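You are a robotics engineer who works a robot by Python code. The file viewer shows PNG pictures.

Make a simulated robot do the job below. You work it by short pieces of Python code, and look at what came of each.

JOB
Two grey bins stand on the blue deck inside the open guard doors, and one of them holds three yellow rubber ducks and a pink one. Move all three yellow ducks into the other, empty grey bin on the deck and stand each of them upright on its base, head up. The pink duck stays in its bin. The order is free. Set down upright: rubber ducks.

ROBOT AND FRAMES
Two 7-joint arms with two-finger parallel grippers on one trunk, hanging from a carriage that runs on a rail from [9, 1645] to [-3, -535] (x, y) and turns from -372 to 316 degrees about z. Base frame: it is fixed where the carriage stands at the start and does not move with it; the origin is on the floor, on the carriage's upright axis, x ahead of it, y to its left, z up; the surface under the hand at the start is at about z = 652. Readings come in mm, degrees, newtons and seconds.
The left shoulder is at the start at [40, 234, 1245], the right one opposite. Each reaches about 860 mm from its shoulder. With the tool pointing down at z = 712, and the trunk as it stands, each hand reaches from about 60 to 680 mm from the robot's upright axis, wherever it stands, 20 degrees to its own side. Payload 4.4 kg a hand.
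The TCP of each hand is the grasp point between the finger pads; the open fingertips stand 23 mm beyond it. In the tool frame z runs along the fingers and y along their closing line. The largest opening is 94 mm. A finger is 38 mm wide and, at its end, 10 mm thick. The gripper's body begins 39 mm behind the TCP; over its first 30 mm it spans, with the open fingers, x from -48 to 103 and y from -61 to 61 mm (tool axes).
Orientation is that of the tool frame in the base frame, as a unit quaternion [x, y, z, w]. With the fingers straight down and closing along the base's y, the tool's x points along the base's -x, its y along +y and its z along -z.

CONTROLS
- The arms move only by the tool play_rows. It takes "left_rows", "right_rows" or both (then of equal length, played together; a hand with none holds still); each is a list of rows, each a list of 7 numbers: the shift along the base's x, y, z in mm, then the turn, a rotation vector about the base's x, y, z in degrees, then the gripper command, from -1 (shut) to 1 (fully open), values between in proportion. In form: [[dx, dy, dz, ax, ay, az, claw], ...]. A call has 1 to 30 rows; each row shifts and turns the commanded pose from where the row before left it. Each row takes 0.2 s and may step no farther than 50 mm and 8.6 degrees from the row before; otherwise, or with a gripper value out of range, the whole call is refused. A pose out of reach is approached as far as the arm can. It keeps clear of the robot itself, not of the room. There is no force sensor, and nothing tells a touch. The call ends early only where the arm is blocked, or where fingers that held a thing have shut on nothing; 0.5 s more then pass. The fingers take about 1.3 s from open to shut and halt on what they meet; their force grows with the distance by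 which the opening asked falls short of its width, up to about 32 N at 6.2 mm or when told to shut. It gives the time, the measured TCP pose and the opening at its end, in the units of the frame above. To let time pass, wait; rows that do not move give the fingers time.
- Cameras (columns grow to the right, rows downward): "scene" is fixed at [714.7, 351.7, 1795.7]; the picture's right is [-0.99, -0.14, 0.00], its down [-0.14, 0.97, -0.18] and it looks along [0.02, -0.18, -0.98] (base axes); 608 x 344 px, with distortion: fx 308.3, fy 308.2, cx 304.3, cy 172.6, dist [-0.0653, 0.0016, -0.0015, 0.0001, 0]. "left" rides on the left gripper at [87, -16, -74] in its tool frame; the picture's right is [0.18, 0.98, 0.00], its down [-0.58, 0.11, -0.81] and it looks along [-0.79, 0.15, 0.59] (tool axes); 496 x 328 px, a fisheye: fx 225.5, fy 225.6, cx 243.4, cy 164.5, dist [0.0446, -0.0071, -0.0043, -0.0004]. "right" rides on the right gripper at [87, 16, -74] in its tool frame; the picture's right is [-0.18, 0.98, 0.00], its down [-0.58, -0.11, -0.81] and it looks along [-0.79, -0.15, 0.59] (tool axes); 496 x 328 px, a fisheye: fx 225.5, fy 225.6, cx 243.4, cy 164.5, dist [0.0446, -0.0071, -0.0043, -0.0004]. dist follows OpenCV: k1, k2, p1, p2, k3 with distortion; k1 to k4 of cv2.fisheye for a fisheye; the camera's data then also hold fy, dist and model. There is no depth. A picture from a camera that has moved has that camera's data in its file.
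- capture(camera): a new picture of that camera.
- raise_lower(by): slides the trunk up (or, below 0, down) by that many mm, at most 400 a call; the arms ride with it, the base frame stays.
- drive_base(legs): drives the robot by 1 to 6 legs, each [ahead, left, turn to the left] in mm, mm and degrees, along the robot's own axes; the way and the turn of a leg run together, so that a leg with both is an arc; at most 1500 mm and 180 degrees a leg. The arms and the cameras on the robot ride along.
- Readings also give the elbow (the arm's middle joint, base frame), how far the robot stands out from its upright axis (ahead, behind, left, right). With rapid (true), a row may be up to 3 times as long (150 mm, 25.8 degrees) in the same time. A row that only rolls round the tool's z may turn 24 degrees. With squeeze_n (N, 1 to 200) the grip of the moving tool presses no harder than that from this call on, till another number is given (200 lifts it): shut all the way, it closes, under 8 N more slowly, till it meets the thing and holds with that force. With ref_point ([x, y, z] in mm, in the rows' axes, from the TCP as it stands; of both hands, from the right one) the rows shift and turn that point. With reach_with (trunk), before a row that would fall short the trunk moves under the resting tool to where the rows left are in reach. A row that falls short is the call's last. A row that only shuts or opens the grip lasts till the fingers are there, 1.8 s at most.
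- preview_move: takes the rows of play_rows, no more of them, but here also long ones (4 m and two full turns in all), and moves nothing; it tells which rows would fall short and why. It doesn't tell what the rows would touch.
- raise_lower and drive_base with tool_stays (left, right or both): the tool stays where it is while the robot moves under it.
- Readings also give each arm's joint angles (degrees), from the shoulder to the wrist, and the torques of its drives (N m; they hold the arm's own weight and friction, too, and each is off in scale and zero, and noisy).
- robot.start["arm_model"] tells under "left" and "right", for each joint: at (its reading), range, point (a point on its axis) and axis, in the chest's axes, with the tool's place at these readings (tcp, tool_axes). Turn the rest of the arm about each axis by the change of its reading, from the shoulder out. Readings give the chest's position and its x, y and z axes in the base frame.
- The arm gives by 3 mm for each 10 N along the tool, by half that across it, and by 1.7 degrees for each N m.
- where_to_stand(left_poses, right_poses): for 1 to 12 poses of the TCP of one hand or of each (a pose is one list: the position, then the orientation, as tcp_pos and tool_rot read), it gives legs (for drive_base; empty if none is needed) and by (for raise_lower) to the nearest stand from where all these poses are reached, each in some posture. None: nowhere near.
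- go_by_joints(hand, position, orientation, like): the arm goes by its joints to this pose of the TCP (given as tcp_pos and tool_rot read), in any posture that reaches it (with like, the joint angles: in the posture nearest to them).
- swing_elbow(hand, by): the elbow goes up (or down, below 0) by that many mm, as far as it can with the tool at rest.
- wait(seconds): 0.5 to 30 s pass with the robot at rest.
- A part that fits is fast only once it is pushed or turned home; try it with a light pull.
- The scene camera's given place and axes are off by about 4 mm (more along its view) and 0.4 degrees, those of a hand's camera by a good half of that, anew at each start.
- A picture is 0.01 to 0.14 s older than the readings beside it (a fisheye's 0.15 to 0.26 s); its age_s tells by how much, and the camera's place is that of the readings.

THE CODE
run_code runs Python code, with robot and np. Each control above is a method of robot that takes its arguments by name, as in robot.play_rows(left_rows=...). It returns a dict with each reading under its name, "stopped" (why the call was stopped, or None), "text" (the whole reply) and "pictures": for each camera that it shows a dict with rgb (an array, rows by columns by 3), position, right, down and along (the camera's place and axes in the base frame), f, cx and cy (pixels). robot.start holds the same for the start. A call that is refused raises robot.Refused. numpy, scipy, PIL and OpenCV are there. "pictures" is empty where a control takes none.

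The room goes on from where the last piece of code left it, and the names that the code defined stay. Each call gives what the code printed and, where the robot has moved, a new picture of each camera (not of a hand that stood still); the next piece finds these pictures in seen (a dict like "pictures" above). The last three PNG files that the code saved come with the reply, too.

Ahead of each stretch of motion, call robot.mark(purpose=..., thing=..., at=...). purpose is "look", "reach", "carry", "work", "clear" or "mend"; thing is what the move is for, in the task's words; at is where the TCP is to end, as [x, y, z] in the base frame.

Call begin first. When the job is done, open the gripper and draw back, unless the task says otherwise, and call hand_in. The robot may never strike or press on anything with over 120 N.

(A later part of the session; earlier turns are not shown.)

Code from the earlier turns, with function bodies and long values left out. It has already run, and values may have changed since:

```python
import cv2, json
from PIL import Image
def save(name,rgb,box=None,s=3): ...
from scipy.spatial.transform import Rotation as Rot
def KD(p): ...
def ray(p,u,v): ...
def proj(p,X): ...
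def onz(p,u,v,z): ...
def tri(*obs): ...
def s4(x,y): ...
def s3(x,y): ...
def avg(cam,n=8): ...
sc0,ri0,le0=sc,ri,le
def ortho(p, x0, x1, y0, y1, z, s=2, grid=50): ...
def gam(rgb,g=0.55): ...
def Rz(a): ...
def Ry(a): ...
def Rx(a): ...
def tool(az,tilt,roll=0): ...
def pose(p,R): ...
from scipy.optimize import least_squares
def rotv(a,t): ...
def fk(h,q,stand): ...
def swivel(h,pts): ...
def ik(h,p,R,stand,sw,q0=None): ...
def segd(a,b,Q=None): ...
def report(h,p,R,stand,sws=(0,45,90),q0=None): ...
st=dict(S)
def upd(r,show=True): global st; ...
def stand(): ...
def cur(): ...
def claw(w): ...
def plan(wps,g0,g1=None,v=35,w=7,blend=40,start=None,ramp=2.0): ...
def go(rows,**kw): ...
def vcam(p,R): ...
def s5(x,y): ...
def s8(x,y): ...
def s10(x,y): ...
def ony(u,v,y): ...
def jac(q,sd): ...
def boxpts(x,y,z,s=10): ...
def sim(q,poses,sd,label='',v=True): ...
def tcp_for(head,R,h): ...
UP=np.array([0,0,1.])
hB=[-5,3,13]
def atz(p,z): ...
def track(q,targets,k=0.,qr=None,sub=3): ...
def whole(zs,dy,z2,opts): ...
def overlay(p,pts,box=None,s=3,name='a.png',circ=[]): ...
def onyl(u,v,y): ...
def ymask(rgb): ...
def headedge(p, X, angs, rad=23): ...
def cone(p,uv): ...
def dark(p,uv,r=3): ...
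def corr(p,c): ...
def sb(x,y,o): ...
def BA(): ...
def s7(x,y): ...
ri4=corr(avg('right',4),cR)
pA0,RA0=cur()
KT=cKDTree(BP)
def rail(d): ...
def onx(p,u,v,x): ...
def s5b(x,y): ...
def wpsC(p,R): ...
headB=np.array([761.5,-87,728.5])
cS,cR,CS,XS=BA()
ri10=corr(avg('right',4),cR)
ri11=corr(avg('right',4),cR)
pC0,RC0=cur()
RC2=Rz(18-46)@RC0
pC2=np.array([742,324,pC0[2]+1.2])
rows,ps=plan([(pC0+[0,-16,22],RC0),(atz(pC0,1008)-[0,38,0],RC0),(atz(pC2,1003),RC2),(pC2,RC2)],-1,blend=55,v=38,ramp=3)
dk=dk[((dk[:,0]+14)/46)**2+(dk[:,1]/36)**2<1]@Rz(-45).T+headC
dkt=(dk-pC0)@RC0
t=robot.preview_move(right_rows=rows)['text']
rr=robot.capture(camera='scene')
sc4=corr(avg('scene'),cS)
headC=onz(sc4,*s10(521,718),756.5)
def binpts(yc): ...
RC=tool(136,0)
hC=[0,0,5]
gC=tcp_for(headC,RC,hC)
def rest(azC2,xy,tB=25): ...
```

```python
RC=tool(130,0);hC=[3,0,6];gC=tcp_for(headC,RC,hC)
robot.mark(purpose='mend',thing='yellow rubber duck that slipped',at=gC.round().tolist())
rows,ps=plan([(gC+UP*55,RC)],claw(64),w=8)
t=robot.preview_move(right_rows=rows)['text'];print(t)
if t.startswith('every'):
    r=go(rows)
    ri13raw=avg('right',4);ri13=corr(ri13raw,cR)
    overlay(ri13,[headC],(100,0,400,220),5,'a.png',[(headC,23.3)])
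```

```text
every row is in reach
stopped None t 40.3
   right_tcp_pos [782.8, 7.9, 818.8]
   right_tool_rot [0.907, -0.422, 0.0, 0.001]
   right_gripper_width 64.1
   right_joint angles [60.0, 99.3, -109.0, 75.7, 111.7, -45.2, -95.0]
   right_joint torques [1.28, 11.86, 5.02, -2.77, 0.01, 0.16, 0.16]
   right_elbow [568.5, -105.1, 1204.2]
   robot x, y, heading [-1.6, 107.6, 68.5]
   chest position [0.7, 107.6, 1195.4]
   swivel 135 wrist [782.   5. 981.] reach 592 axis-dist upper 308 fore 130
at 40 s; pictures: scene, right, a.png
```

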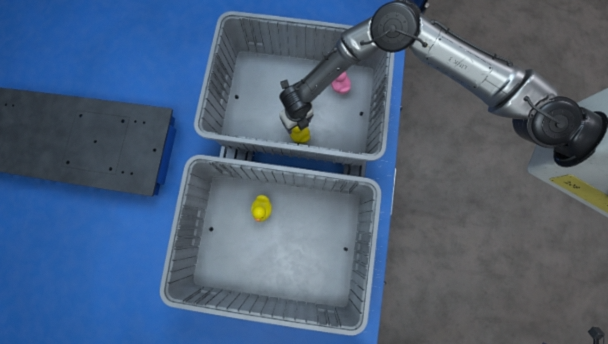

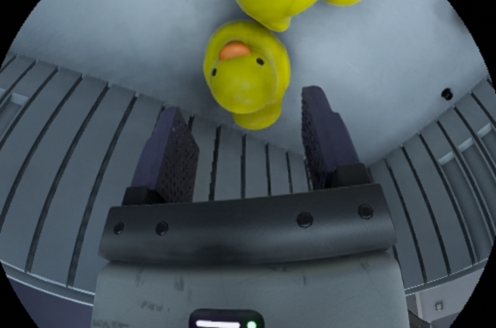

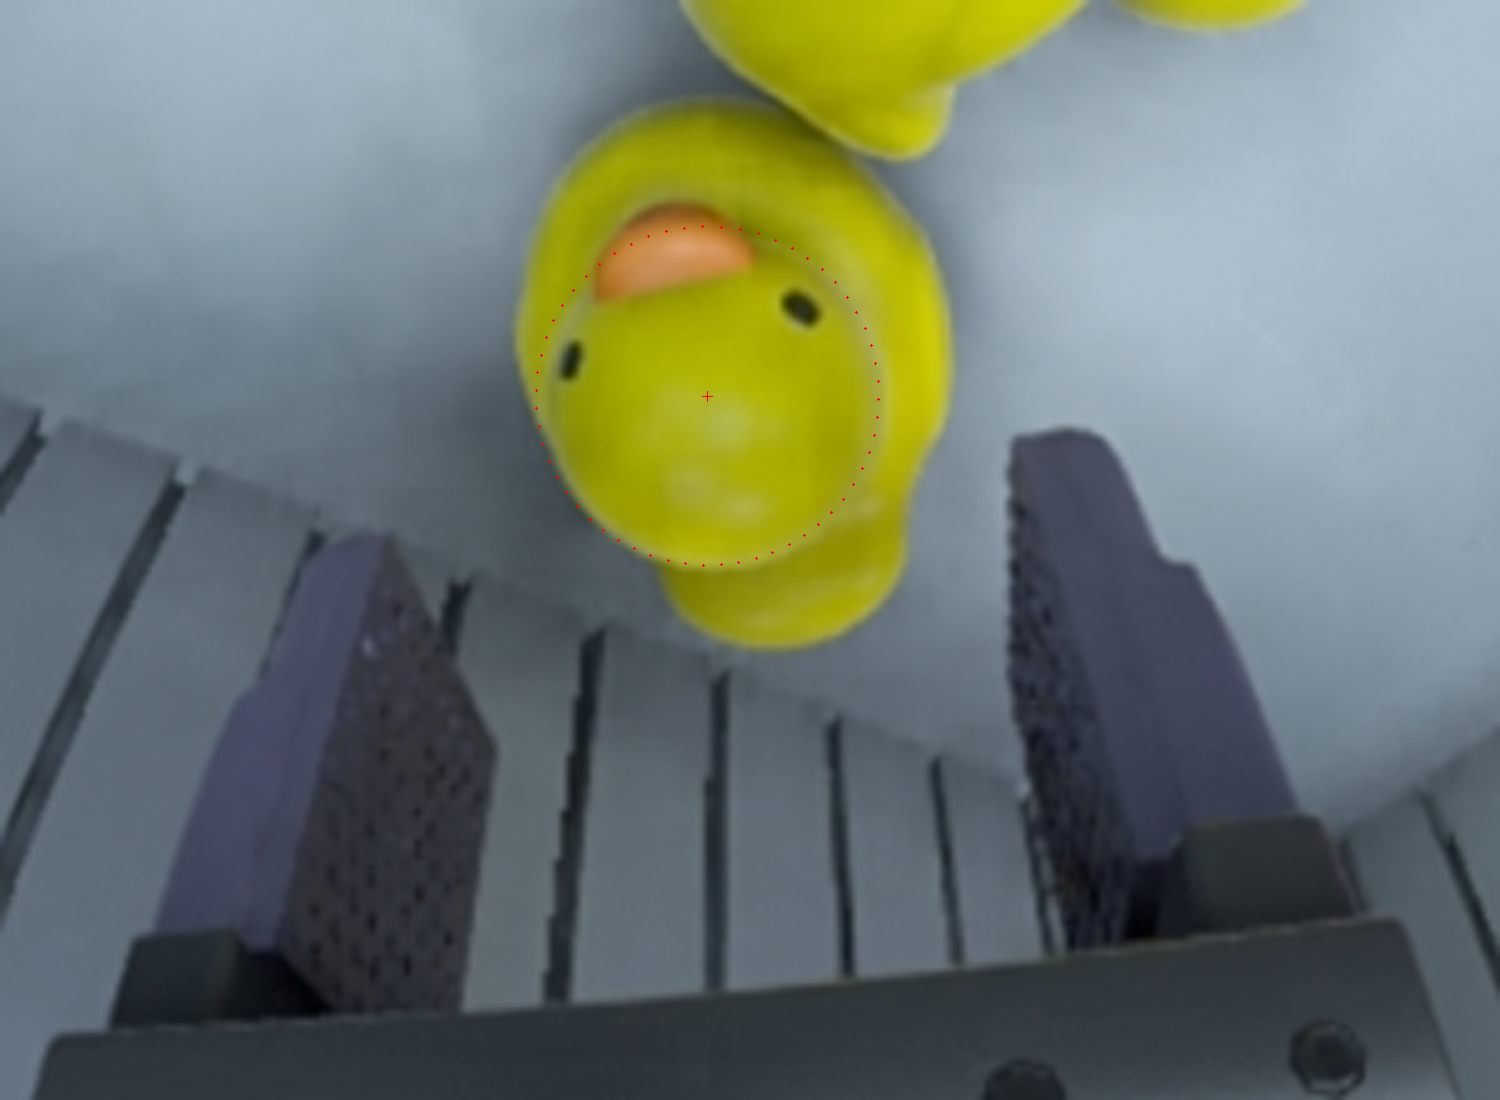

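```python
headC=onz(ri13,*s5b(714,400),756.3);print(headC)
gC=tcp_for(headC,RC,[2.5,0,6])
rows,ps=plan([(gC,RC)],claw(64),v=18)
r=go(rows)
ri14=corr(avg('right',2),cR)
if not r['stopped'] and np.linalg.norm(cur()[0]-gC)<3: r=go([[0,0,0,0,0,0,-1]],squeeze_n=28)
ri15=corr(avg('right',4),cR)
save('a.png',gam(np.hstack([ri14['rgb'][:220,130:380],ri15['rgb'][:220,130:380]]),.8),None,3)
```

```text
[782.84963822   5.52585494 756.3       ]
stopped None t 41.8
   right_tcp_pos [780.1, 7.3, 761.5]
   right_tool_rot [0.906, -0.423, 0.0, 0.001]
   right_gripper_width 64.1
   right_joint angles [56.4, 91.5, -116.3, 68.8, 123.1, -36.8, -101.3]
   right_joint torques [2.57, 13.18, 3.29, -3.28, 0.08, 0.13, 0.1]
   right_elbow [584.2, -72.3, 1175.2]
   robot x, y, heading [-1.6, 107.6, 68.5]
   chest position [0.7, 107.7, 1195.4]
   swivel 146 wrist [780.   6. 923.] reach 614 axis-dist upper 284 fore 100
stopped None t 43.6
   right_tcp_pos [780.2, 7.1, 761.4]
   right_tool_rot [0.906, -0.423, 0.0, 0.001]
   right_gripper_width 44.1
   right_joint angles [56.4, 91.5, -116.3, 68.8, 123.2, -36.7, -101.4]
   right_joint torques [2.92, 13.5, 3.47, -3.05, 0.04, 0.05, 0.1]
   right_elbow [584.2, -72.3, 1175.2]
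   robot x, y, heading [-1.6, 107.7, 68.5]
   chest position [0.7, 107.8, 1195.4]
   swivel 146 wrist [780.   6. 923.] reach 614 axis-dist upper 284 fore 100
at 44 s; pictures: scene, right, a.png
```

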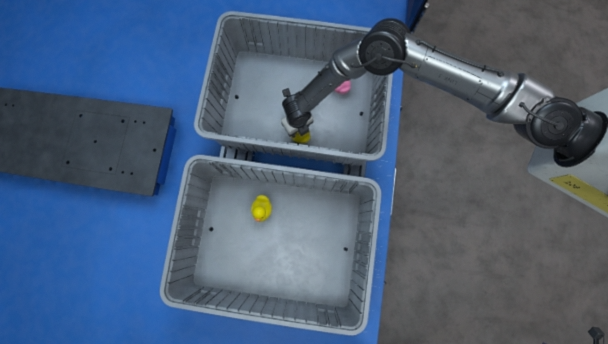

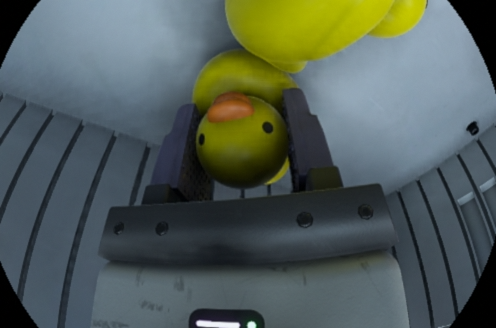

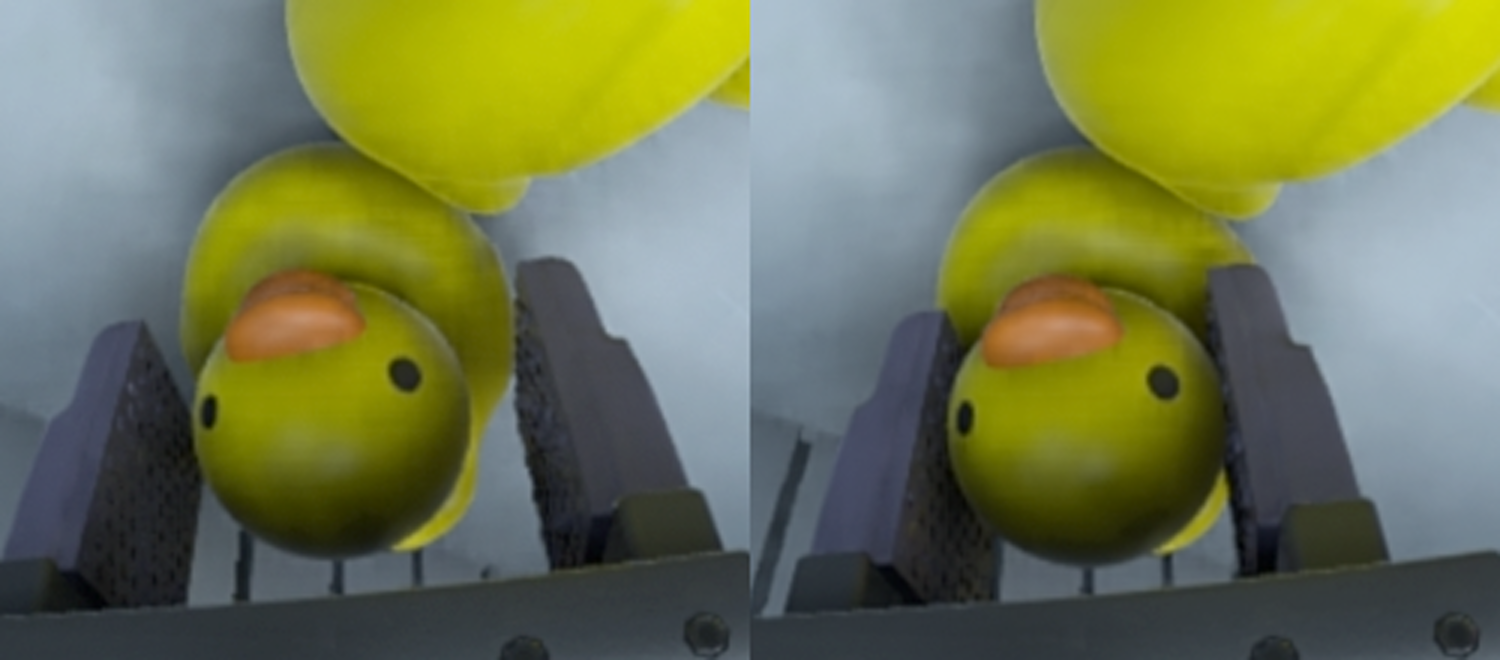

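```python
pC0,RC0=cur()
RC2=Rz(-100)@RC0;pC2=np.array([728,315,pC0[2]+1.0])
robot.mark(purpose='carry',thing='yellow rubber duck that slipped',at=pC2.round().tolist())
rows,ps=plan([(pC0+[-3,8,30],RC0),(atz(pC0,1000),Rz(-20)@RC0),(atz(pC2,995),Rz(-75)@RC0),(pC2+UP*40,RC2),(pC2,RC2)],-1,blend=50,v=33,ramp=3)
sim(st['right_joint angles'],ps,stand(),'place C')
dk=boxpts((-58,30),(-34,34),(-54,-15),8);dk=dk[((dk[:,0]+14)/46)**2+(dk[:,1]/36)**2<1]@Rz(-48).T+headC;dkt=(dk-pC0)@RC0
print([int(KT.query(dkt@R.T+p)[0].min()) for p,R in ps])
t=robot.preview_move(right_rows=rows)['text'];print(t)
if t.startswith('every'):
    r=go(rows)
    ri16=corr(avg('right',4),cR)
    save('a.png',gam(np.hstack([ri15['rgb'][:220,130:380],ri16['rgb'][:220,130:380]]),.8),None,3)
```

```text
place C   n=27 q [ 46  67 -73  67  84 -62  38] sw 103 reach 620 clr up/fore/wrist/grip/floor [119  57  44  25  35] err 0.1 0.0 dq 10 lim 28 elb ymin -163
[32, 30, 30, 31, 32, 35, 37, 39, 43, 46, 46, 46, 45, 45, 44, 44, 55, 70, 78, 82, 80, 77, 75, 72, 71, 69, 69]
every row is in reach
stopped None t 49.3
   right_tcp_pos [727.0, 314.1, 763.6]
   right_tool_rot [-0.26, 0.966, -0.001, 0.0]
   right_gripper_width 44.1
   right_joint angles [46.9, 67.1, -74.0, 67.4, 84.0, -61.6, 37.9]
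   right_joint torques [13.05, 13.64, 6.59, 1.03, -0.04, 0.15, 0.18]
   right_elbow [593.0, 63.8, 1081.0]
   robot x, y, heading [-1.6, 107.6, 68.5]
   chest position [0.5, 107.7, 1195.8]
   swivel 103 wrist [727. 313. 926.] reach 618 axis-dist upper 195 fore 87
at 49 s; pictures: scene, right, a.png
```

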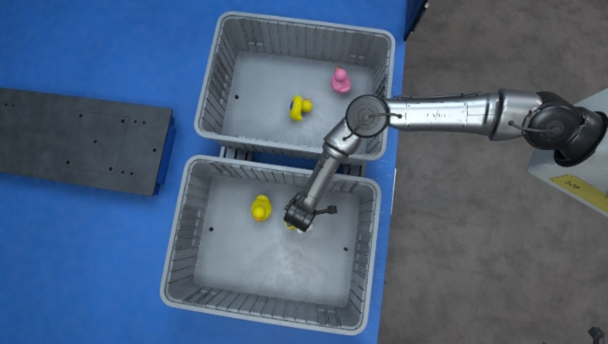

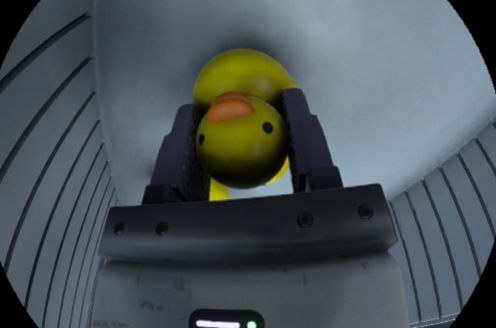

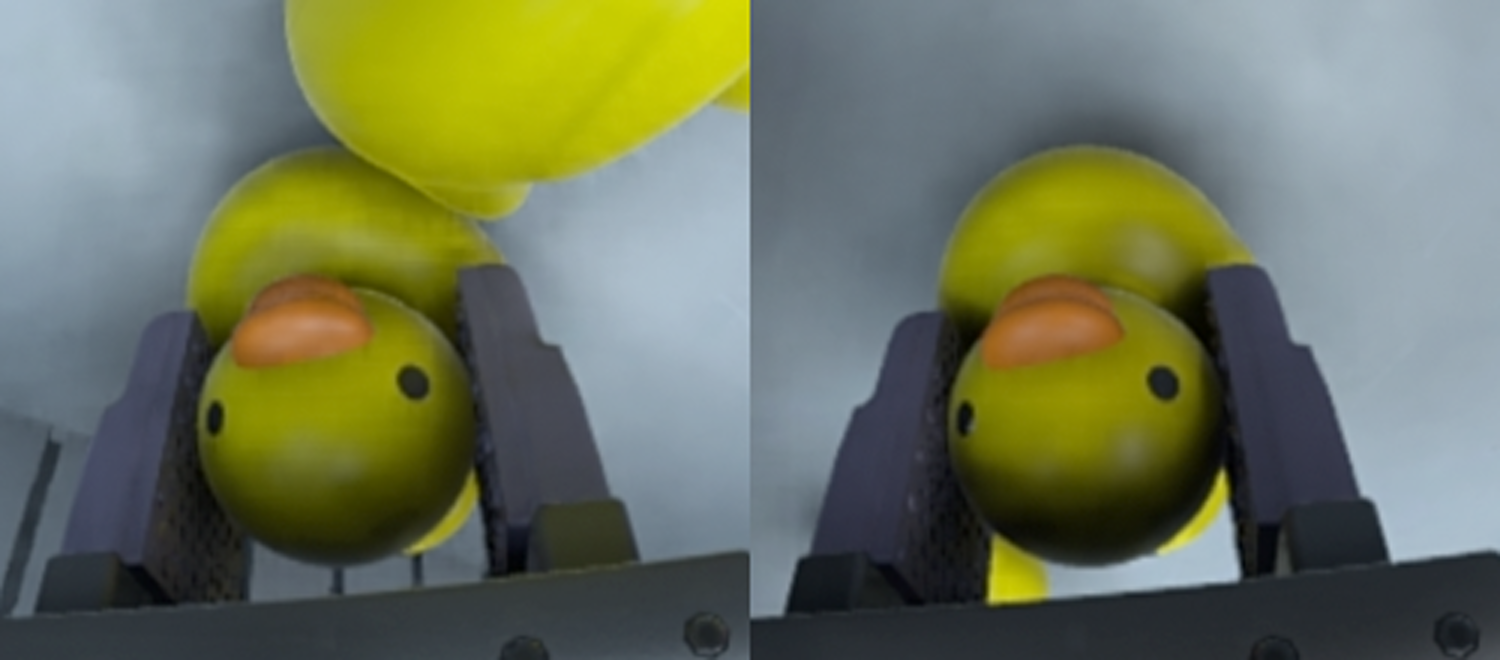

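```python
sc5=corr(avg('scene'),cS)
Image.fromarray(np.hstack([ortho(corr(sc0,cS),600,850,-270,0,730,2.5,20),ortho(sc5,600,850,-270,0,730,2.5,20)])).save('a.png')
d=np.abs(sc5['rgb'].astype(int)-sc0['rgb']).max(2).astype(np.uint8);save('b.png',np.dstack([d]*3),(150,0,450,344),3)
```

```text
at 49 s; pictures: a.png, b.png
```

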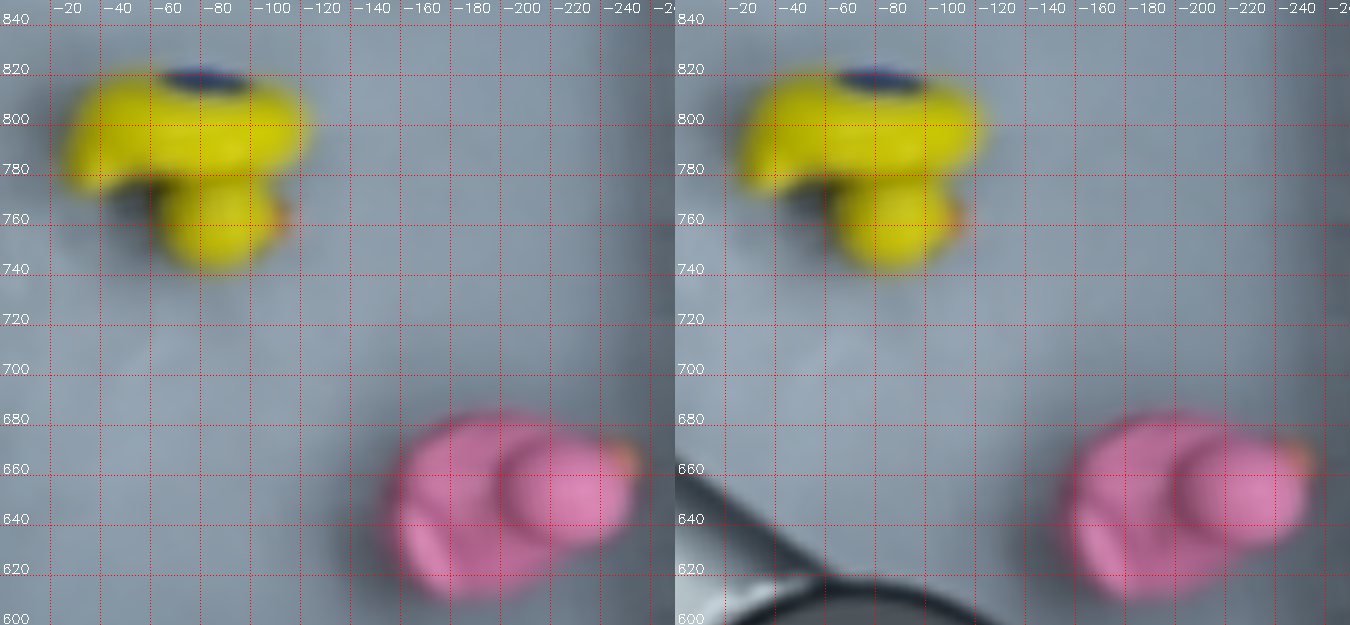

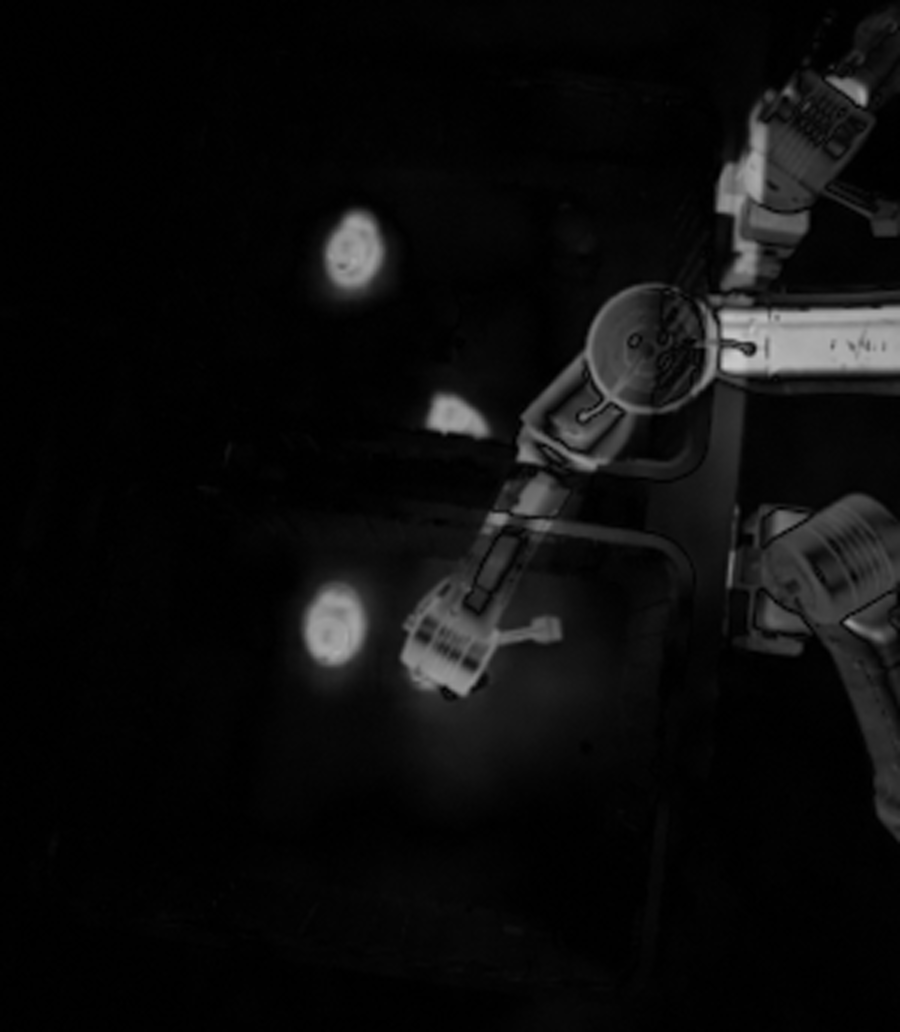

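```python
def contour(p,X,thr=.5,rad=70):
    f=p['rgb'].astype(np.float32);m=(np.maximum(f[...,0],f[...,1])-f[...,2]);m=np.where(f[...,0]>.6*f[...,1],m,0)
    # drop pink
    m=np.where((f[...,2]>f[...,1]),0,m).astype(np.float32)
    s=4;M=cv2.resize(m,None,fx=s,fy=s,interpolation=cv2.INTER_LINEAR);mx=cv2.dilate(M,np.ones((21,21)))
    mask=((M>thr*mx)&(M>18)).astype(np.uint8)
    n,lab=cv2.connectedComponents(mask);c=np.clip((proj(p,X)[0]*s).astype(int),4,[lab.shape[1]-1,lab.shape[0]-1]);k=lab[c[1],c[0]]
    if k==0:
        yy,xx=np.nonzero(lab);i=np.argmin((xx-c[0])**2+(yy-c[1])**2);k=lab[yy[i],xx[i]]
    ct=max(cv2.findContours((lab==k).astype(np.uint8),cv2.RETR_EXTERNAL,cv2.CHAIN_APPROX_NONE)[0],key=len)[:,0]
    uv=(ct+.5)/s-.5;uv=uv[np.linspace(0,len(uv)-1,60).astype(int)]
    return uv[(uv[:,1]>2)&(np.hypot(uv[:,0]-243,uv[:,1]-164)<235)]
A0=[923,-150,735];B0=[790,-75,735];C0=[762,55,735];C2=[776,13,735]
def ex(uv,*bs):
    for b in bs: uv=uv[~((uv[:,0]>b[0])&(uv[:,0]<b[2])&(uv[:,1]>b[1])&(uv[:,1]<b[3]))]
    return uv
SIL=[('A',CS['r3'],contour(CS['r3'],A0)),('A',ri4,ex(contour(ri4,A0),(154,102,186,130))),('A',CS['r1'],contour(CS['r1'],A0)),
 ('C',CS['r9'],contour(CS['r9'],C0)),('C',CS['r1'],contour(CS['r1'],C0)),('C',ri10,ex(contour(ri10,C0),(298,82,336,112))),
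 ('D',ri13,ex(contour(ri13,C2),(0,0,500,19),(250,0,500,35))),
 ('B',CS['r0'],contour(CS['r0'],B0)),('B',CS['r1'],contour(CS['r1'],B0)),('B',CS['r2'],contour(CS['r2'],B0)),('B',CS['r9'],contour(CS['r9'],[800,-60,750])),('B',ri10,contour(ri10,[800,-60,750])),('B',sc5,contour(sc5,B0,.55)),
 ('B',ri14,ex(contour(ri14,[800,-60,750]),(0,73,500,400),(0,44,250,400),(280,68,300,80)))]
def ell(P,c,r,pitch=0):
    Q=P-c
    if pitch: 
        cs,sn=np.cos(pitch),np.sin(pitch);Q=np.stack([cs*Q[...,0]+sn*Q[...,2],Q[...,1],-sn*Q[...,0]+cs*Q[...,2]],-1)
    k0=np.linalg.norm(Q/r,axis=-1);k1=np.linalg.norm(Q/r/r,axis=-1);return k0*(k0-1)/(k1+1e-9)
def smin(a,b,k): return -k*np.logaddexp(-a/k,-b/k)
def sdf(P,s):
    P=P.copy();P[...,1]=np.abs(P[...,1])
    Q=P-[s[1],0,s[2]];rho=np.hypot(Q[...,0]/s[3],Q[...,1]/s[4])+1e-9;z=np.abs(Q[...,2]/s[5])+1e-9;e=s[6]
    F=(rho**e+z**e)**(1/e);gr=(rho/F)**(e-1)*np.hypot(Q[...,0]/s[3]**2,Q[...,1]/s[4]**2)/rho;gz=(z/F)**(e-1)/s[5]
    body=(F-1)/(np.hypot(gr,gz)+1e-9)
    tail=ell(P,np.array([s[7],0,s[8]]),np.array(s[9:12]),s[12])
    wing=ell(P,np.array(s[13:16]),np.array([20,7,9.]))
    head=np.linalg.norm(P,axis=-1)-s[0]
    beak=ell(P,np.array([s[16],0,s[17]]),np.array([10,10,6.]))
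    return np.minimum(np.minimum(smin(smin(body,tail,s[18]),head,.8),wing),beak)
s0=np.array([23.2,-12,-35,42,31,18,2.4,-48,-18,11,20,14,.3,-22,27,-33,20,2,2.]);ss=np.array([.3,5,5,5,5,3,.4,5,5,3,4,4,.3,5,4,4,3,3,.7])
pz0={'A':[923.4,-142.8,756.6,0,0,88],'C':[769,46.7,756.5,0,0,-45],'D':[782.8,5.5,756.3,0,0,-48],'B':[762,-87.5,728.5,0,0,-91]}
def duckR(n,z): return Rz(z[5])@Ry(z[4])@Rx(z[3]+(109 if n=='B' else 0))
print('B up',duckR('B',pz0['B'])[:,2].round(2))
RAYS=[(n,p['position'],np.array([ray(p,*u)[1] for u in uv]),p['f']) for n,p,uv in SIL]
EYES=[('A',CS['r3'],s3(781,212),1),('A',ri4,s5b(820,658),1),('A',CS['r1'],s5(544,713),1),('C',CS['r9'],s3(645,230),-1),('C',CS['r1'],s5(996,329),-1),('D',ri13,s5b(800,308),-1),('D',ri13,s5b(571,360),1),
      ('B',CS['r0'],s8(750,443),1),('B',CS['r1'],s5(548,271),1),('B',CS['r2'],s5(519,266),1)]
NM='ACDB';tt=np.linspace(-70,70,57)
def unpack(x): return x[:19],{n:x[19+6*i:25+6*i] for i,n in enumerate(NM)},x[43:46]
def resid(x):
    s,Z,eye=unpack(x);r=[(s-s0)/ss]
    for n in 'ACD': r.append(Z[n][3:5]/2.5)
    for n,o,D,f in RAYS:
        z=Z[n];R=duckR(n,z);c=z[:3]+R@[-12,0,-25];t0=D@(c-o);Pw=o+D[:,None]*(t0[:,None]+tt)[...,None]
        v=sdf((Pw-z[:3])@R,s).min(1);r.append(v/(0.7+.5*t0/f))
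    for n,p,uv,sg in EYES:
        z=Z[n];r.append((proj(p,z[:3]+duckR(n,z)@(eye*[1,sg,1]))[0]-uv)/.5)
    return np.concatenate(r)
x0=np.r_[s0,np.concatenate([pz0[n] for n in NM]),[15,15,9]]
fit=least_squares(resid,x0,loss='soft_l1',max_nfev=25,diff_step=None,x_scale='jac')
sD,ZD,eye=unpack(fit.x);print(np.sqrt((fit.fun**2).mean()));print(sD.round(1),eye.round(1))
for n in NM: print(n,ZD[n].round(1),'up',duckR(n,ZD[n])[:,2].round(3))
def section(s):
    f,u=np.meshgrid(np.arange(-70,40,.125),np.arange(30,-60,-.125));im=np.zeros(f.shape+(3,),np.uint8)
    for l,col in [(0,(120,120,0)),(10,(180,180,0)),(20,(250,250,0))]: im[sdf(np.stack([f,f*0+l,u],-1),s)<0]=col
    im[::80]=(255,0,0);im[:,::80]=(255,0,0);return im
Image.fromarray(section(sD)).save('a.png')
tiles=[]
for n,p,uv in SIL:
    c=uv.mean(0);h=max(np.ptp(uv,axis=0).max()*.65,20);k=150/h;M=np.array([[k,0,150-k*c[0]],[0,k,150-k*c[1]]]);im=cv2.warpAffine(p['rgb'],M,(300,300))
    for u in uv: cv2.circle(im,tuple((M@[*u,1]).round().astype(int).tolist()),2,(255,0,0),-1)
    tiles.append(im)
tiles.append(tiles[0]*0);Image.fromarray(np.vstack([np.hstack(tiles[i:i+5]) for i in (0,5,10)])).save('b.png')
```

```text
B up [-0.95  0.02 -0.33]
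1.0323485438412807
[ 22.1 -12.9 -36.7  41.3  34.4  17.7   2.4 -48.  -20.    7.6  19.4  14.
   0.7 -20.   24.8 -34.4  18.4   1.1   6.3] [15.5 14.3  8.5]
A [ 9.194e+02 -1.419e+02  7.581e+02 -1.000e-01 -1.000e-01  8.220e+01] up [-0.002 -0.002  1.   ]
C [767.3  45.4 758.4   2.4  -0.8 -44.1] up [-0.039 -0.02   0.999]
D [ 7.835e+02  3.900e+00  7.590e+02 -2.000e-01 -1.000e-01 -4.610e+01] up [0.001 0.003 1.   ]
B [765.7 -87.9 727.4   5.1 -11.8 -93.4] up [-0.916 -0.029 -0.399]
at 49 s; pictures: a.png, b.png
```

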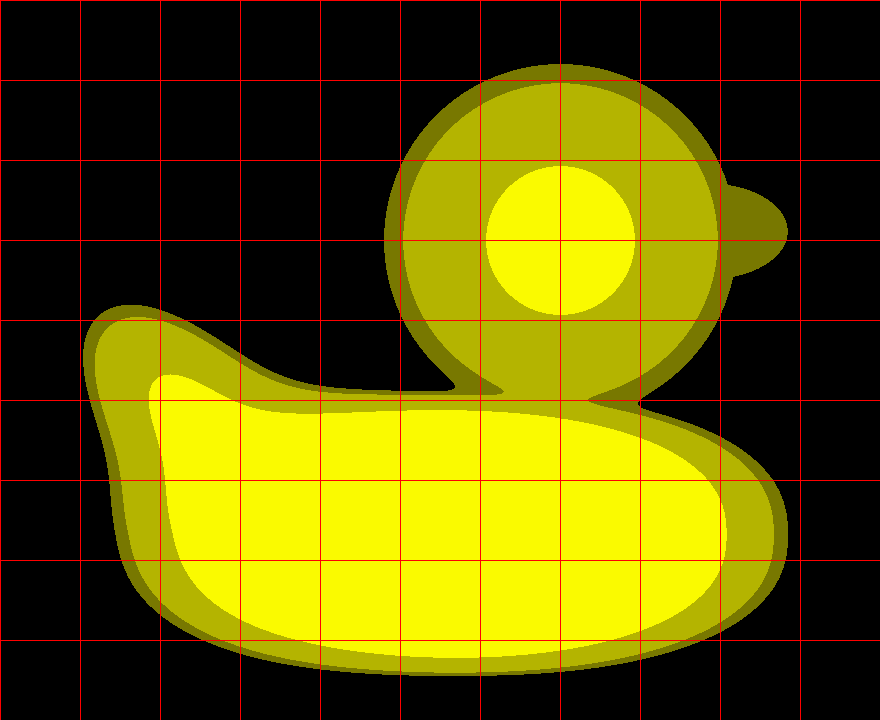

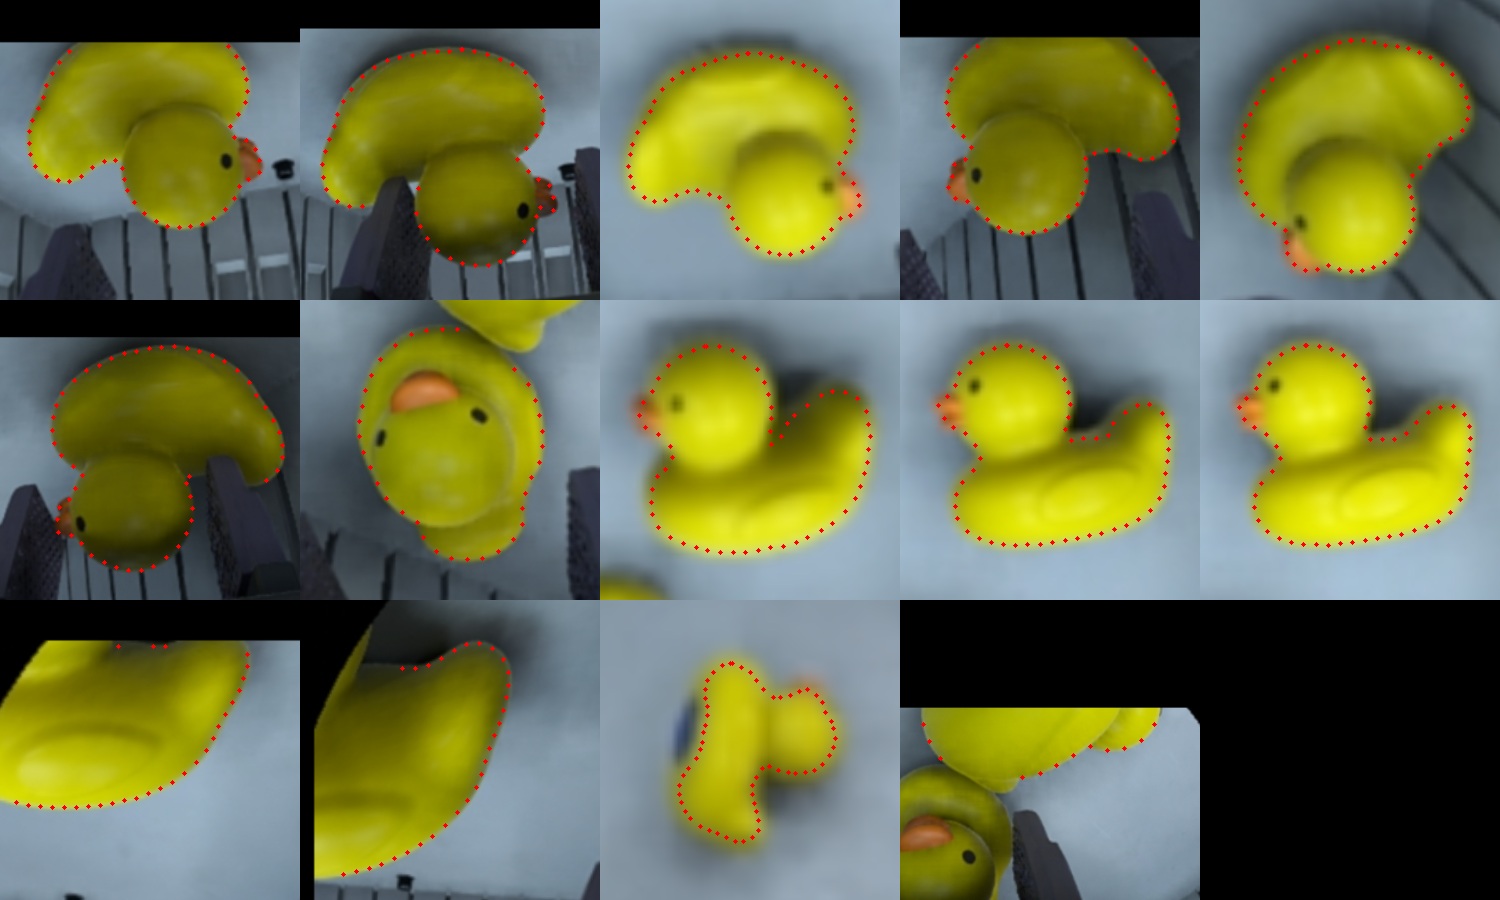

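```python
n_,p_,uv_=SIL[12];SIL[12]=(n_,p_,uv_[uv_[:,0]>296.5])
def setrays():
    global RAYS
    RAYS=[(n,p['position'],np.array([ray(p,*u)[1] for u in uv]),p['f'],p['model']=='fisheye') for n,p,uv in SIL]
setrays();s0[0]=22.9;ss[0]=.25
def resid(x):
    s,Z,eye=unpack(x);r=[(s-s0)/ss,(x[46:48]-[.7,.3])/.3]
    for n in 'ACD': r.append(Z[n][3:5]/2.5)
    for n,o,D,f,fe in RAYS:
        z=Z[n];R=duckR(n,z);c=z[:3]+R@[-12,0,-25];t0=D@(c-o);Pw=o+D[:,None]*(t0[:,None]+tt)[...,None]
        v=sdf((Pw-z[:3])@R,s).min(1)+x[46 if fe else 47]*t0/f;r.append(v/(0.7+.5*t0/f))
    for n,p,uv,sg in EYES:
        z=Z[n];r.append((proj(p,z[:3]+duckR(n,z)@(eye*[1,sg,1]))[0]-uv)/.5)
    return np.concatenate(r)
def refit(x0):
    global fit,sD,ZD,eye
    fit=least_squares(resid,x0,loss='soft_l1',max_nfev=25,x_scale='jac')
    sD,ZD,eye=unpack(fit.x);print(np.sqrt((fit.fun**2).mean()));print(sD.round(1),eye.round(1),fit.x[46:])
    g=boxpts((-66,34),(-40,40),(-60,26),1.5);dk=g[np.abs(sdf(g,sD))<.6]
    for n in NM: print(n,ZD[n].round(1),'up',duckR(n,ZD[n])[:,2].round(3),'lowest %.1f'%((dk@duckR(n,ZD[n]).T)[:,2].min()+ZD[n][2]+.5))
    print('extent',dk.min(0),dk.max(0));return dk
DK=refit(np.r_[fit.x[:46],.7,.3])
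def fingers(w,t=10): return np.vstack([boxpts((-19,19),(w/2,w/2+t),(0,23),2),boxpts((-19,19),(-w/2-t,-w/2),(0,23),2)])
def fclear(n,p,R,w): 
    F=fingers(w)@R.T+p;return round(float(sdf((F-ZD[n][:3])@duckR(n,ZD[n]),sD).min()),1),round(float(F[:,2].min()),1)
print('A grasp',fclear('A',pA0,RA0,64),RA0.T@(ZD['A'][:3]-pA0))
pc_=np.array([771.3,44.4,769.8]);Rc_=Rot.from_quat([-0.382, 0.898, 0.085, 0.2]).as_matrix();print('C grasp',fclear('C',pc_,Rc_,64),Rc_.T@(ZD['C'][:3]-pc_))
```

```text
0.6879803869462733
[ 23.4 -12.7 -37.4  42.7  35.6  19.8   2.4 -49.3 -19.8   9.   19.8  14.
   0.7 -21.6  25.1 -33.3  20.4   1.3   7.2] [16.  14.7  8. ] [0.99158951 0.8904672 ]
A [ 922.5 -142.6  756.7    1.3   -0.    82.1] up [ 0.022 -0.003  1.   ] lowest 700.0
C [ 7.693e+02  4.710e+01  7.568e+02  1.300e+00 -6.000e-01 -4.440e+01] up [-0.023 -0.009  1.   ] lowest 699.8
D [ 7.826e+02  5.500e+00  7.567e+02 -4.000e-01 -4.000e-01 -4.600e+01] up [0.001 0.009 1.   ] lowest 700.0
B [766.3 -88.3 725.6   8.7 -13.8 -95.2] up [-0.892 -0.03  -0.451] lowest 702.3
extent [-61.45454545 -35.47169811 -56.98245614] [30.96969697 35.47169811 22.98245614]
A grasp (-1.3, 741.6) [ 7.8338391  -3.75433675 11.8496846 ]
C grasp (-0.8, 740.9) [ 5.02898381  3.3719844  12.03164827]
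at 49 s; pictures: none, as the robot has not moved
```

```python
headB=np.array([765.5,-88,726.5]);upB=np.array([-.905,-.03,-.425]);upB/=np.linalg.norm(upB)
RB=Rx(-7)@tool(-3,32);hB=np.array([-4.5,2.5,13]);gB=tcp_for(headB,RB,hB)
def upright(Rg,up,az):
    a=np.cross(up,UP);R=Rot.from_rotvec(a/np.linalg.norm(a)*np.arccos(up@UP)).as_matrix()@Rg
    return Rz(az-np.degrees(np.arctan2(R[1,2],R[0,2])))@R
print(gB,upright(RB,upB,5).round(2))
def restB(azB,hB2,dy2,first=True):
    q=st['right_joint angles'];s0=cur();sd=stand()
    def seg(wps,lab,v_=True,**k):
        nonlocal q,s0
        rows,ps=plan(wps,1,start=s0,**k);q=sim(q,ps,sd,lab,v_);s0=ps[-1]
    p,R=s0
    seg([(p+UP*60,R)],'clear',first,v=25)
    seg([(atz(p,950),Rz(-6)@R),(atz(gB,950)-[15,-10,0],RB),(gB-RB[:,2]*45,RB)],'pre B',first,v=40,blend=60);seg([(gB,RB)],'grasp B',first,v=18)
    RB2=upright(RB,upB,azB);pB2=tcp_for(hB2,RB2,hB)
    if abs(azB)<100:
        seg([(gB+UP*70,RB),(np.array([850,-50,995]),tool(0,58,-70))],'B lift')
        sd=(sd[0]+dy2,sd[1],sd[2]);s0=(s0[0]+[0,dy2,0],s0[1])
        seg([(atz(pB2,960),tool(azB,78,-150)),(atz(pB2,830),RB2),(pB2,RB2)],'  down')
    else:
        seg([(gB+UP*70,RB),(np.array([680,0,995]),tool(0,-35))],'B lift')
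        sd=(sd[0]+dy2,sd[1],sd[2]);s0=(s0[0]+[0,dy2,0],s0[1])
        seg([(atz(pB2,960),RB2),(pB2,RB2)],'  down')
    seg([(pB2+UP*60-RB2[:,2]*15,RB2),(atz(pB2,1000),RB2)],'  clear')
restB(5,[868,492,757],350);restB(15,[865,505,757],340,False);restB(190,[600,470,757],300,False)
```

```text
[754.6786643  -88.86892601 735.31156407] [[ 0.12  0.08  0.99]
 [-0.02 -1.    0.09]
 [ 0.99 -0.03 -0.12]]
clear     n= 5 q [ 51  72 -73  75  84 -68  41] sw 100 reach 595 clr up/fore/wrist/grip/floor [125  61  64  41  41] err 0.1 0.0 dq 3 lim 47 elb ymin 42
pre B     n=20 q [  77  109 -139   96   22  -34  114] sw 145 reach 517 clr up/fore/wrist/grip/floor [160  90  69  24  34] err 0.2 0.0 dq 9 lim 8 elb ymin -207
grasp B   n= 5 q [  72   97 -147   85   13  -26  136] sw 161 reach 558 clr up/fore/wrist/grip/floor [218  91  71  68  -4] err 0.1 0.0 dq 9 lim 0 elb ymin -166
B lift    n=15 q [ 41 119 -93  99   7 -32  60] sw 141 reach 505 clr up/fore/wrist/grip/floor [223 105  91  89   4] err 0.1 0.0 dq 10 lim 4 elb ymin -166
  down    n=21 q [ 16  70 -69  65 -26 -64 -30] sw 129 reach 624 clr up/fore/wrist/grip/floor [89 62 59 40 14] err 0.2 0.0 dq 7 lim 28 elb ymin 190
  clear   n= 9 q [ 20 101 -63 100  -9 -66 -43] sw 130 reach 500 clr up/fore/wrist/grip/floor [98 67 60 41 22] err 0.2 0.0 dq 7 lim 44 elb ymin 271
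B lift    n=15 q [ 41 119 -93  99   7 -32  60] sw 141 reach 505 clr up/fore/wrist/grip/floor [223 105  91  89   4] err 0.1 0.0 dq 10 lim 4 elb ymin -166
  down    n=21 q [ 18  70 -73  65 -36 -59 -24] sw 132 reach 625 clr up/fore/wrist/grip/floor [94 65 76 36 14] err 0.2 0.0 dq 7 lim 28 elb ymin 179
  clear   n= 9 q [ 22 101 -66 100 -18 -59 -40] sw 130 reach 501 clr up/fore/wrist/grip/floor [103  71  77  37  22] err 0.2 0.0 dq 7 lim 44 elb ymin 257
B lift    n=14 q [ 46 114 -82  88 131 -88  32] sw 126 reach 548 clr up/fore/wrist/grip/floor [223 105  91  80   5] err 0.1 0.0 dq 21 lim 4 elb ymin -160
  down    n=15 q [  51   58 -122   41  163 -115   16] sw 152 reach 677 clr up/fore/wrist/grip/floor [87 69 44 43 14] err 15.8 0.2 dq 42 lim 0 elb ymin 151
  clear   n= 9 q [ 111   84 -146   82  159 -115   48] sw 121 reach 571 clr up/fore/wrist/grip/floor [95 66 41 43 22] err 23.7 0.3 dq 11 lim 0 elb ymin 280
at 49 s; pictures: none, as the robot has not moved
```

```python
p,R=cur()
robot.mark(purpose='clear',thing='second yellow rubber duck',at=(p+UP*60).round().tolist())
rows,ps=plan([(p+UP*60,R)],claw(62),v=25)
r=go([[0,0,-1.5,0,0,0,-1],[0,0,0,0,0,0,claw(62)]]+rows)
ri17=corr(avg('right',3),cR)
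p,R=cur()
robot.mark(purpose='reach',thing='lying yellow rubber duck',at=gB.round().tolist())
rows,ps=plan([(atz(p,950),Rz(-6)@R),(atz(gB,950)-[15,-10,0],RB),(gB-RB[:,2]*42,RB)],claw(62),v=40,blend=60)
sim(st['right_joint angles'],ps,stand(),'pre B')
t=robot.preview_move(right_rows=rows)['text'];print(t)
if t.startswith('every') and not r['stopped']:
    r=go(rows)
    ri18raw=avg('right',6);ri18=corr(ri18raw,cR)
    overlay(ri18,[headB,XS['screw'],XS['Beye']],(100,0,400,220),5,'a.png',[(headB,23.3)])
save('b.png',ri17['rgb'],None,2)
```

```text
stopped None t 51.5
   right_tcp_pos [726.9, 314.4, 820.6]
   right_tool_rot [-0.257, 0.967, -0.001, 0.001]
   right_gripper_width 62.3
   right_joint angles [49.9, 72.1, -71.8, 75.1, 83.5, -67.5, 41.2]
   right_joint torques [12.81, 12.24, 7.41, 0.76, 0.12, 0.02, 0.07]
   right_elbow [600.2, 39.5, 1111.8]
   robot x, y, heading [-1.6, 107.6, 68.5]
   chest position [0.6, 107.7, 1195.8]
   swivel 100 wrist [726. 312. 983.] reach 594 axis-dist upper 226 fore 129
pre B     n=20 q [  76  108 -139   95   21  -33  116] sw 146 reach 519 clr up/fore/wrist/grip/floor [158  91  70  24  31] err 0.2 0.0 dq 9 lim 8 elb ymin -205
every row is in reach
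stopped None t 56.0
   right_tcp_pos [734.7, -84.4, 771.3]
   right_tool_rot [0.007, 0.958, -0.066, 0.277]
   right_gripper_width 62.3
   right_joint angles [76.7, 108.6, -139.2, 95.2, 21.5, -33.0, 114.5]
   right_joint torques [-2.43, 4.34, 3.45, -1.02, -0.15, -0.12, 0.18]
   right_elbow [535.1, -168.5, 1196.9]
   robot x, y, heading [-1.6, 107.7, 68.5]
   chest position [0.7, 107.7, 1195.0]
   swivel 146 wrist [647. -65. 908.] reach 519 axis-dist upper 302 fore 122
at 56 s; pictures: scene, right, a.png, b.png
```

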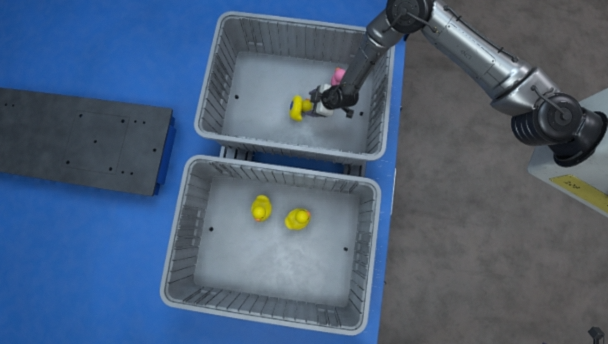

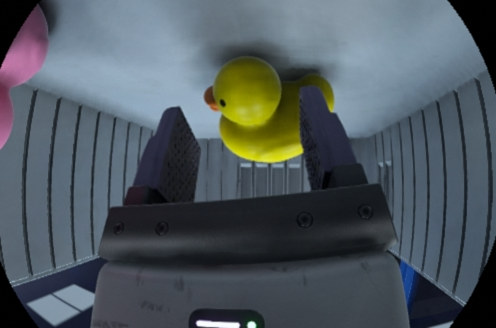

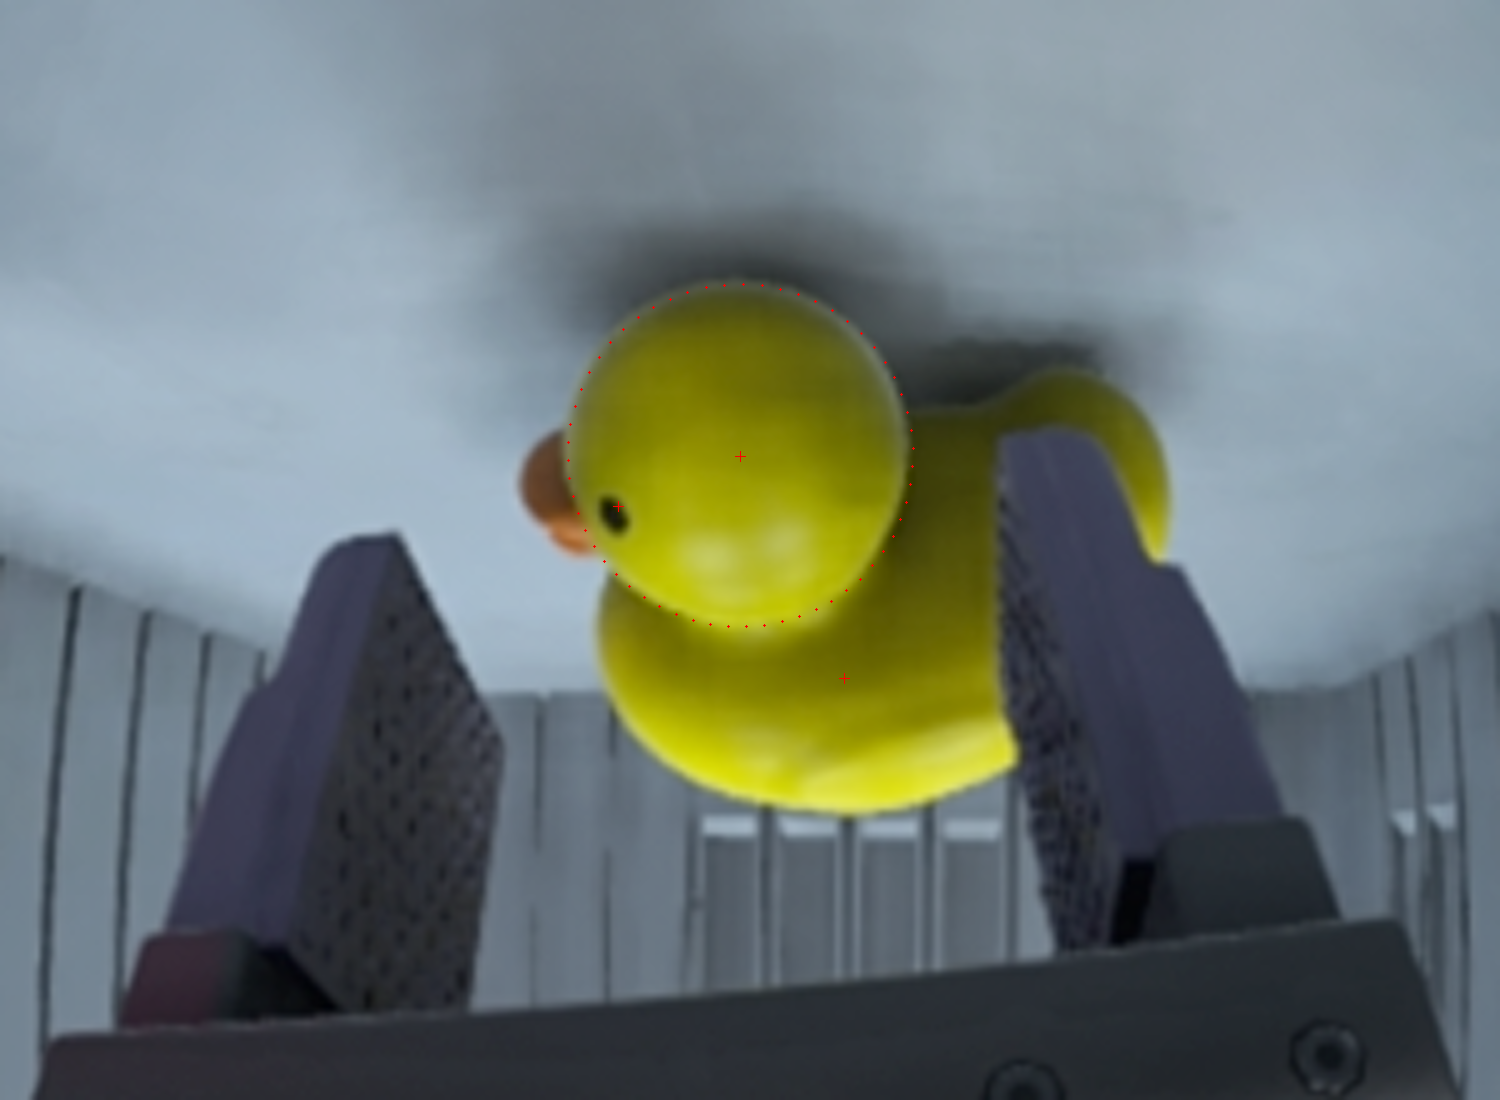

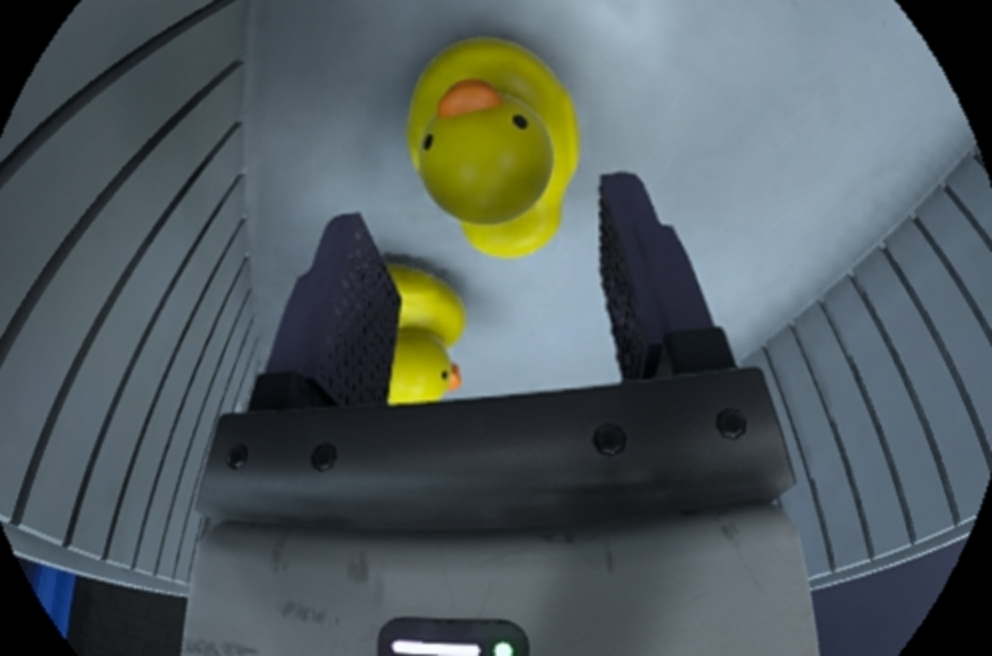

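```python
uv=ex(contour(ri18,[765,-88,727]),(296,83,326,156),(320,92,333,116))
uv=uv[~((uv[:,1]<70))]
SIL.append(('B',ri18,uv));EYES.append(('B',ri18,s5b(613,515),1));setrays()
DK=refit(fit.x)
o,d=ray(ri18,*s5b(735,453));print('head by size',o+d*23.3/np.sin(172/5/225.5))
RD=duckR('B',ZD['B']);print(RD.round(2))
def contacts(p,R):
    W=(DK@RD.T+ZD['B'][:3]-p)@R;W=W[(DK[:,2]>-12)&(DK[:,0]>-30)]
    return W[W[:,1]<W[:,1].min()+1].mean(0).round(1),W[W[:,1]>W[:,1].max()-1].mean(0).round(1)
res=[]
for t1 in (26,30,34):
  for gm in (4,8,12):
    for az in (-8,-4,0):
      R=Rx(-gm)@tool(az,t1)
      for hx in (-6,-5,-4,-3):
        for hz in (10,11,12,13,14,15):
            p=tcp_for(ZD['B'][:3],R,[hx,3,hz]);c,fl=fclear('B',p,R,61)
            if c>=.5 and fl>=704.5: res.append((hz,t1,gm,az,hx,c,fl,*contacts(p,R)));break
for x in sorted(res,key=lambda x:x[0])[:30]: print(x)
```

```text
0.672202909293272
[ 23.2 -13.1 -37.3  42.7  35.3  19.5   2.4 -49.2 -20.7   9.1  20.3  14.8
   0.7 -21.5  25.1 -33.4  20.1   1.4   6.3] [16.2 14.5  8.2] [0.87877539 0.83457441]
A [ 9.215e+02 -1.424e+02  7.572e+02  9.000e-01 -1.000e-01  8.330e+01] up [ 0.015 -0.004  1.   ] lowest 700.5
C [768.6  46.6 757.3   1.4  -0.9 -45.5] up [-0.028 -0.007  1.   ] lowest 700.3
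D [ 7.828e+02  5.000e+00  7.579e+02 -3.000e-01 -6.000e-01 -4.610e+01] up [-0.004  0.012  1.   ] lowest 701.1
B [765.8 -88.4 726.2   7.2 -14.  -94.9] up [-0.903 -0.03  -0.428] lowest 702.9
extent [-61.45454545 -35.47169811 -56.98245614] [29.45454545 35.47169811 22.98245614]
head by size [762.46963014 -88.11530661 727.2268804 ]
[[-0.08 -0.42 -0.9 ]
 [-0.97  0.25 -0.03]
 [ 0.24  0.87 -0.43]]
(14, 26, 4, 0, -6, 0.9, 704.6, array([ -4.8, -26.1,  10.3]), array([-5.9, 26. , 14.7]))
at 56 s; pictures: none, as the robot has not moved
```

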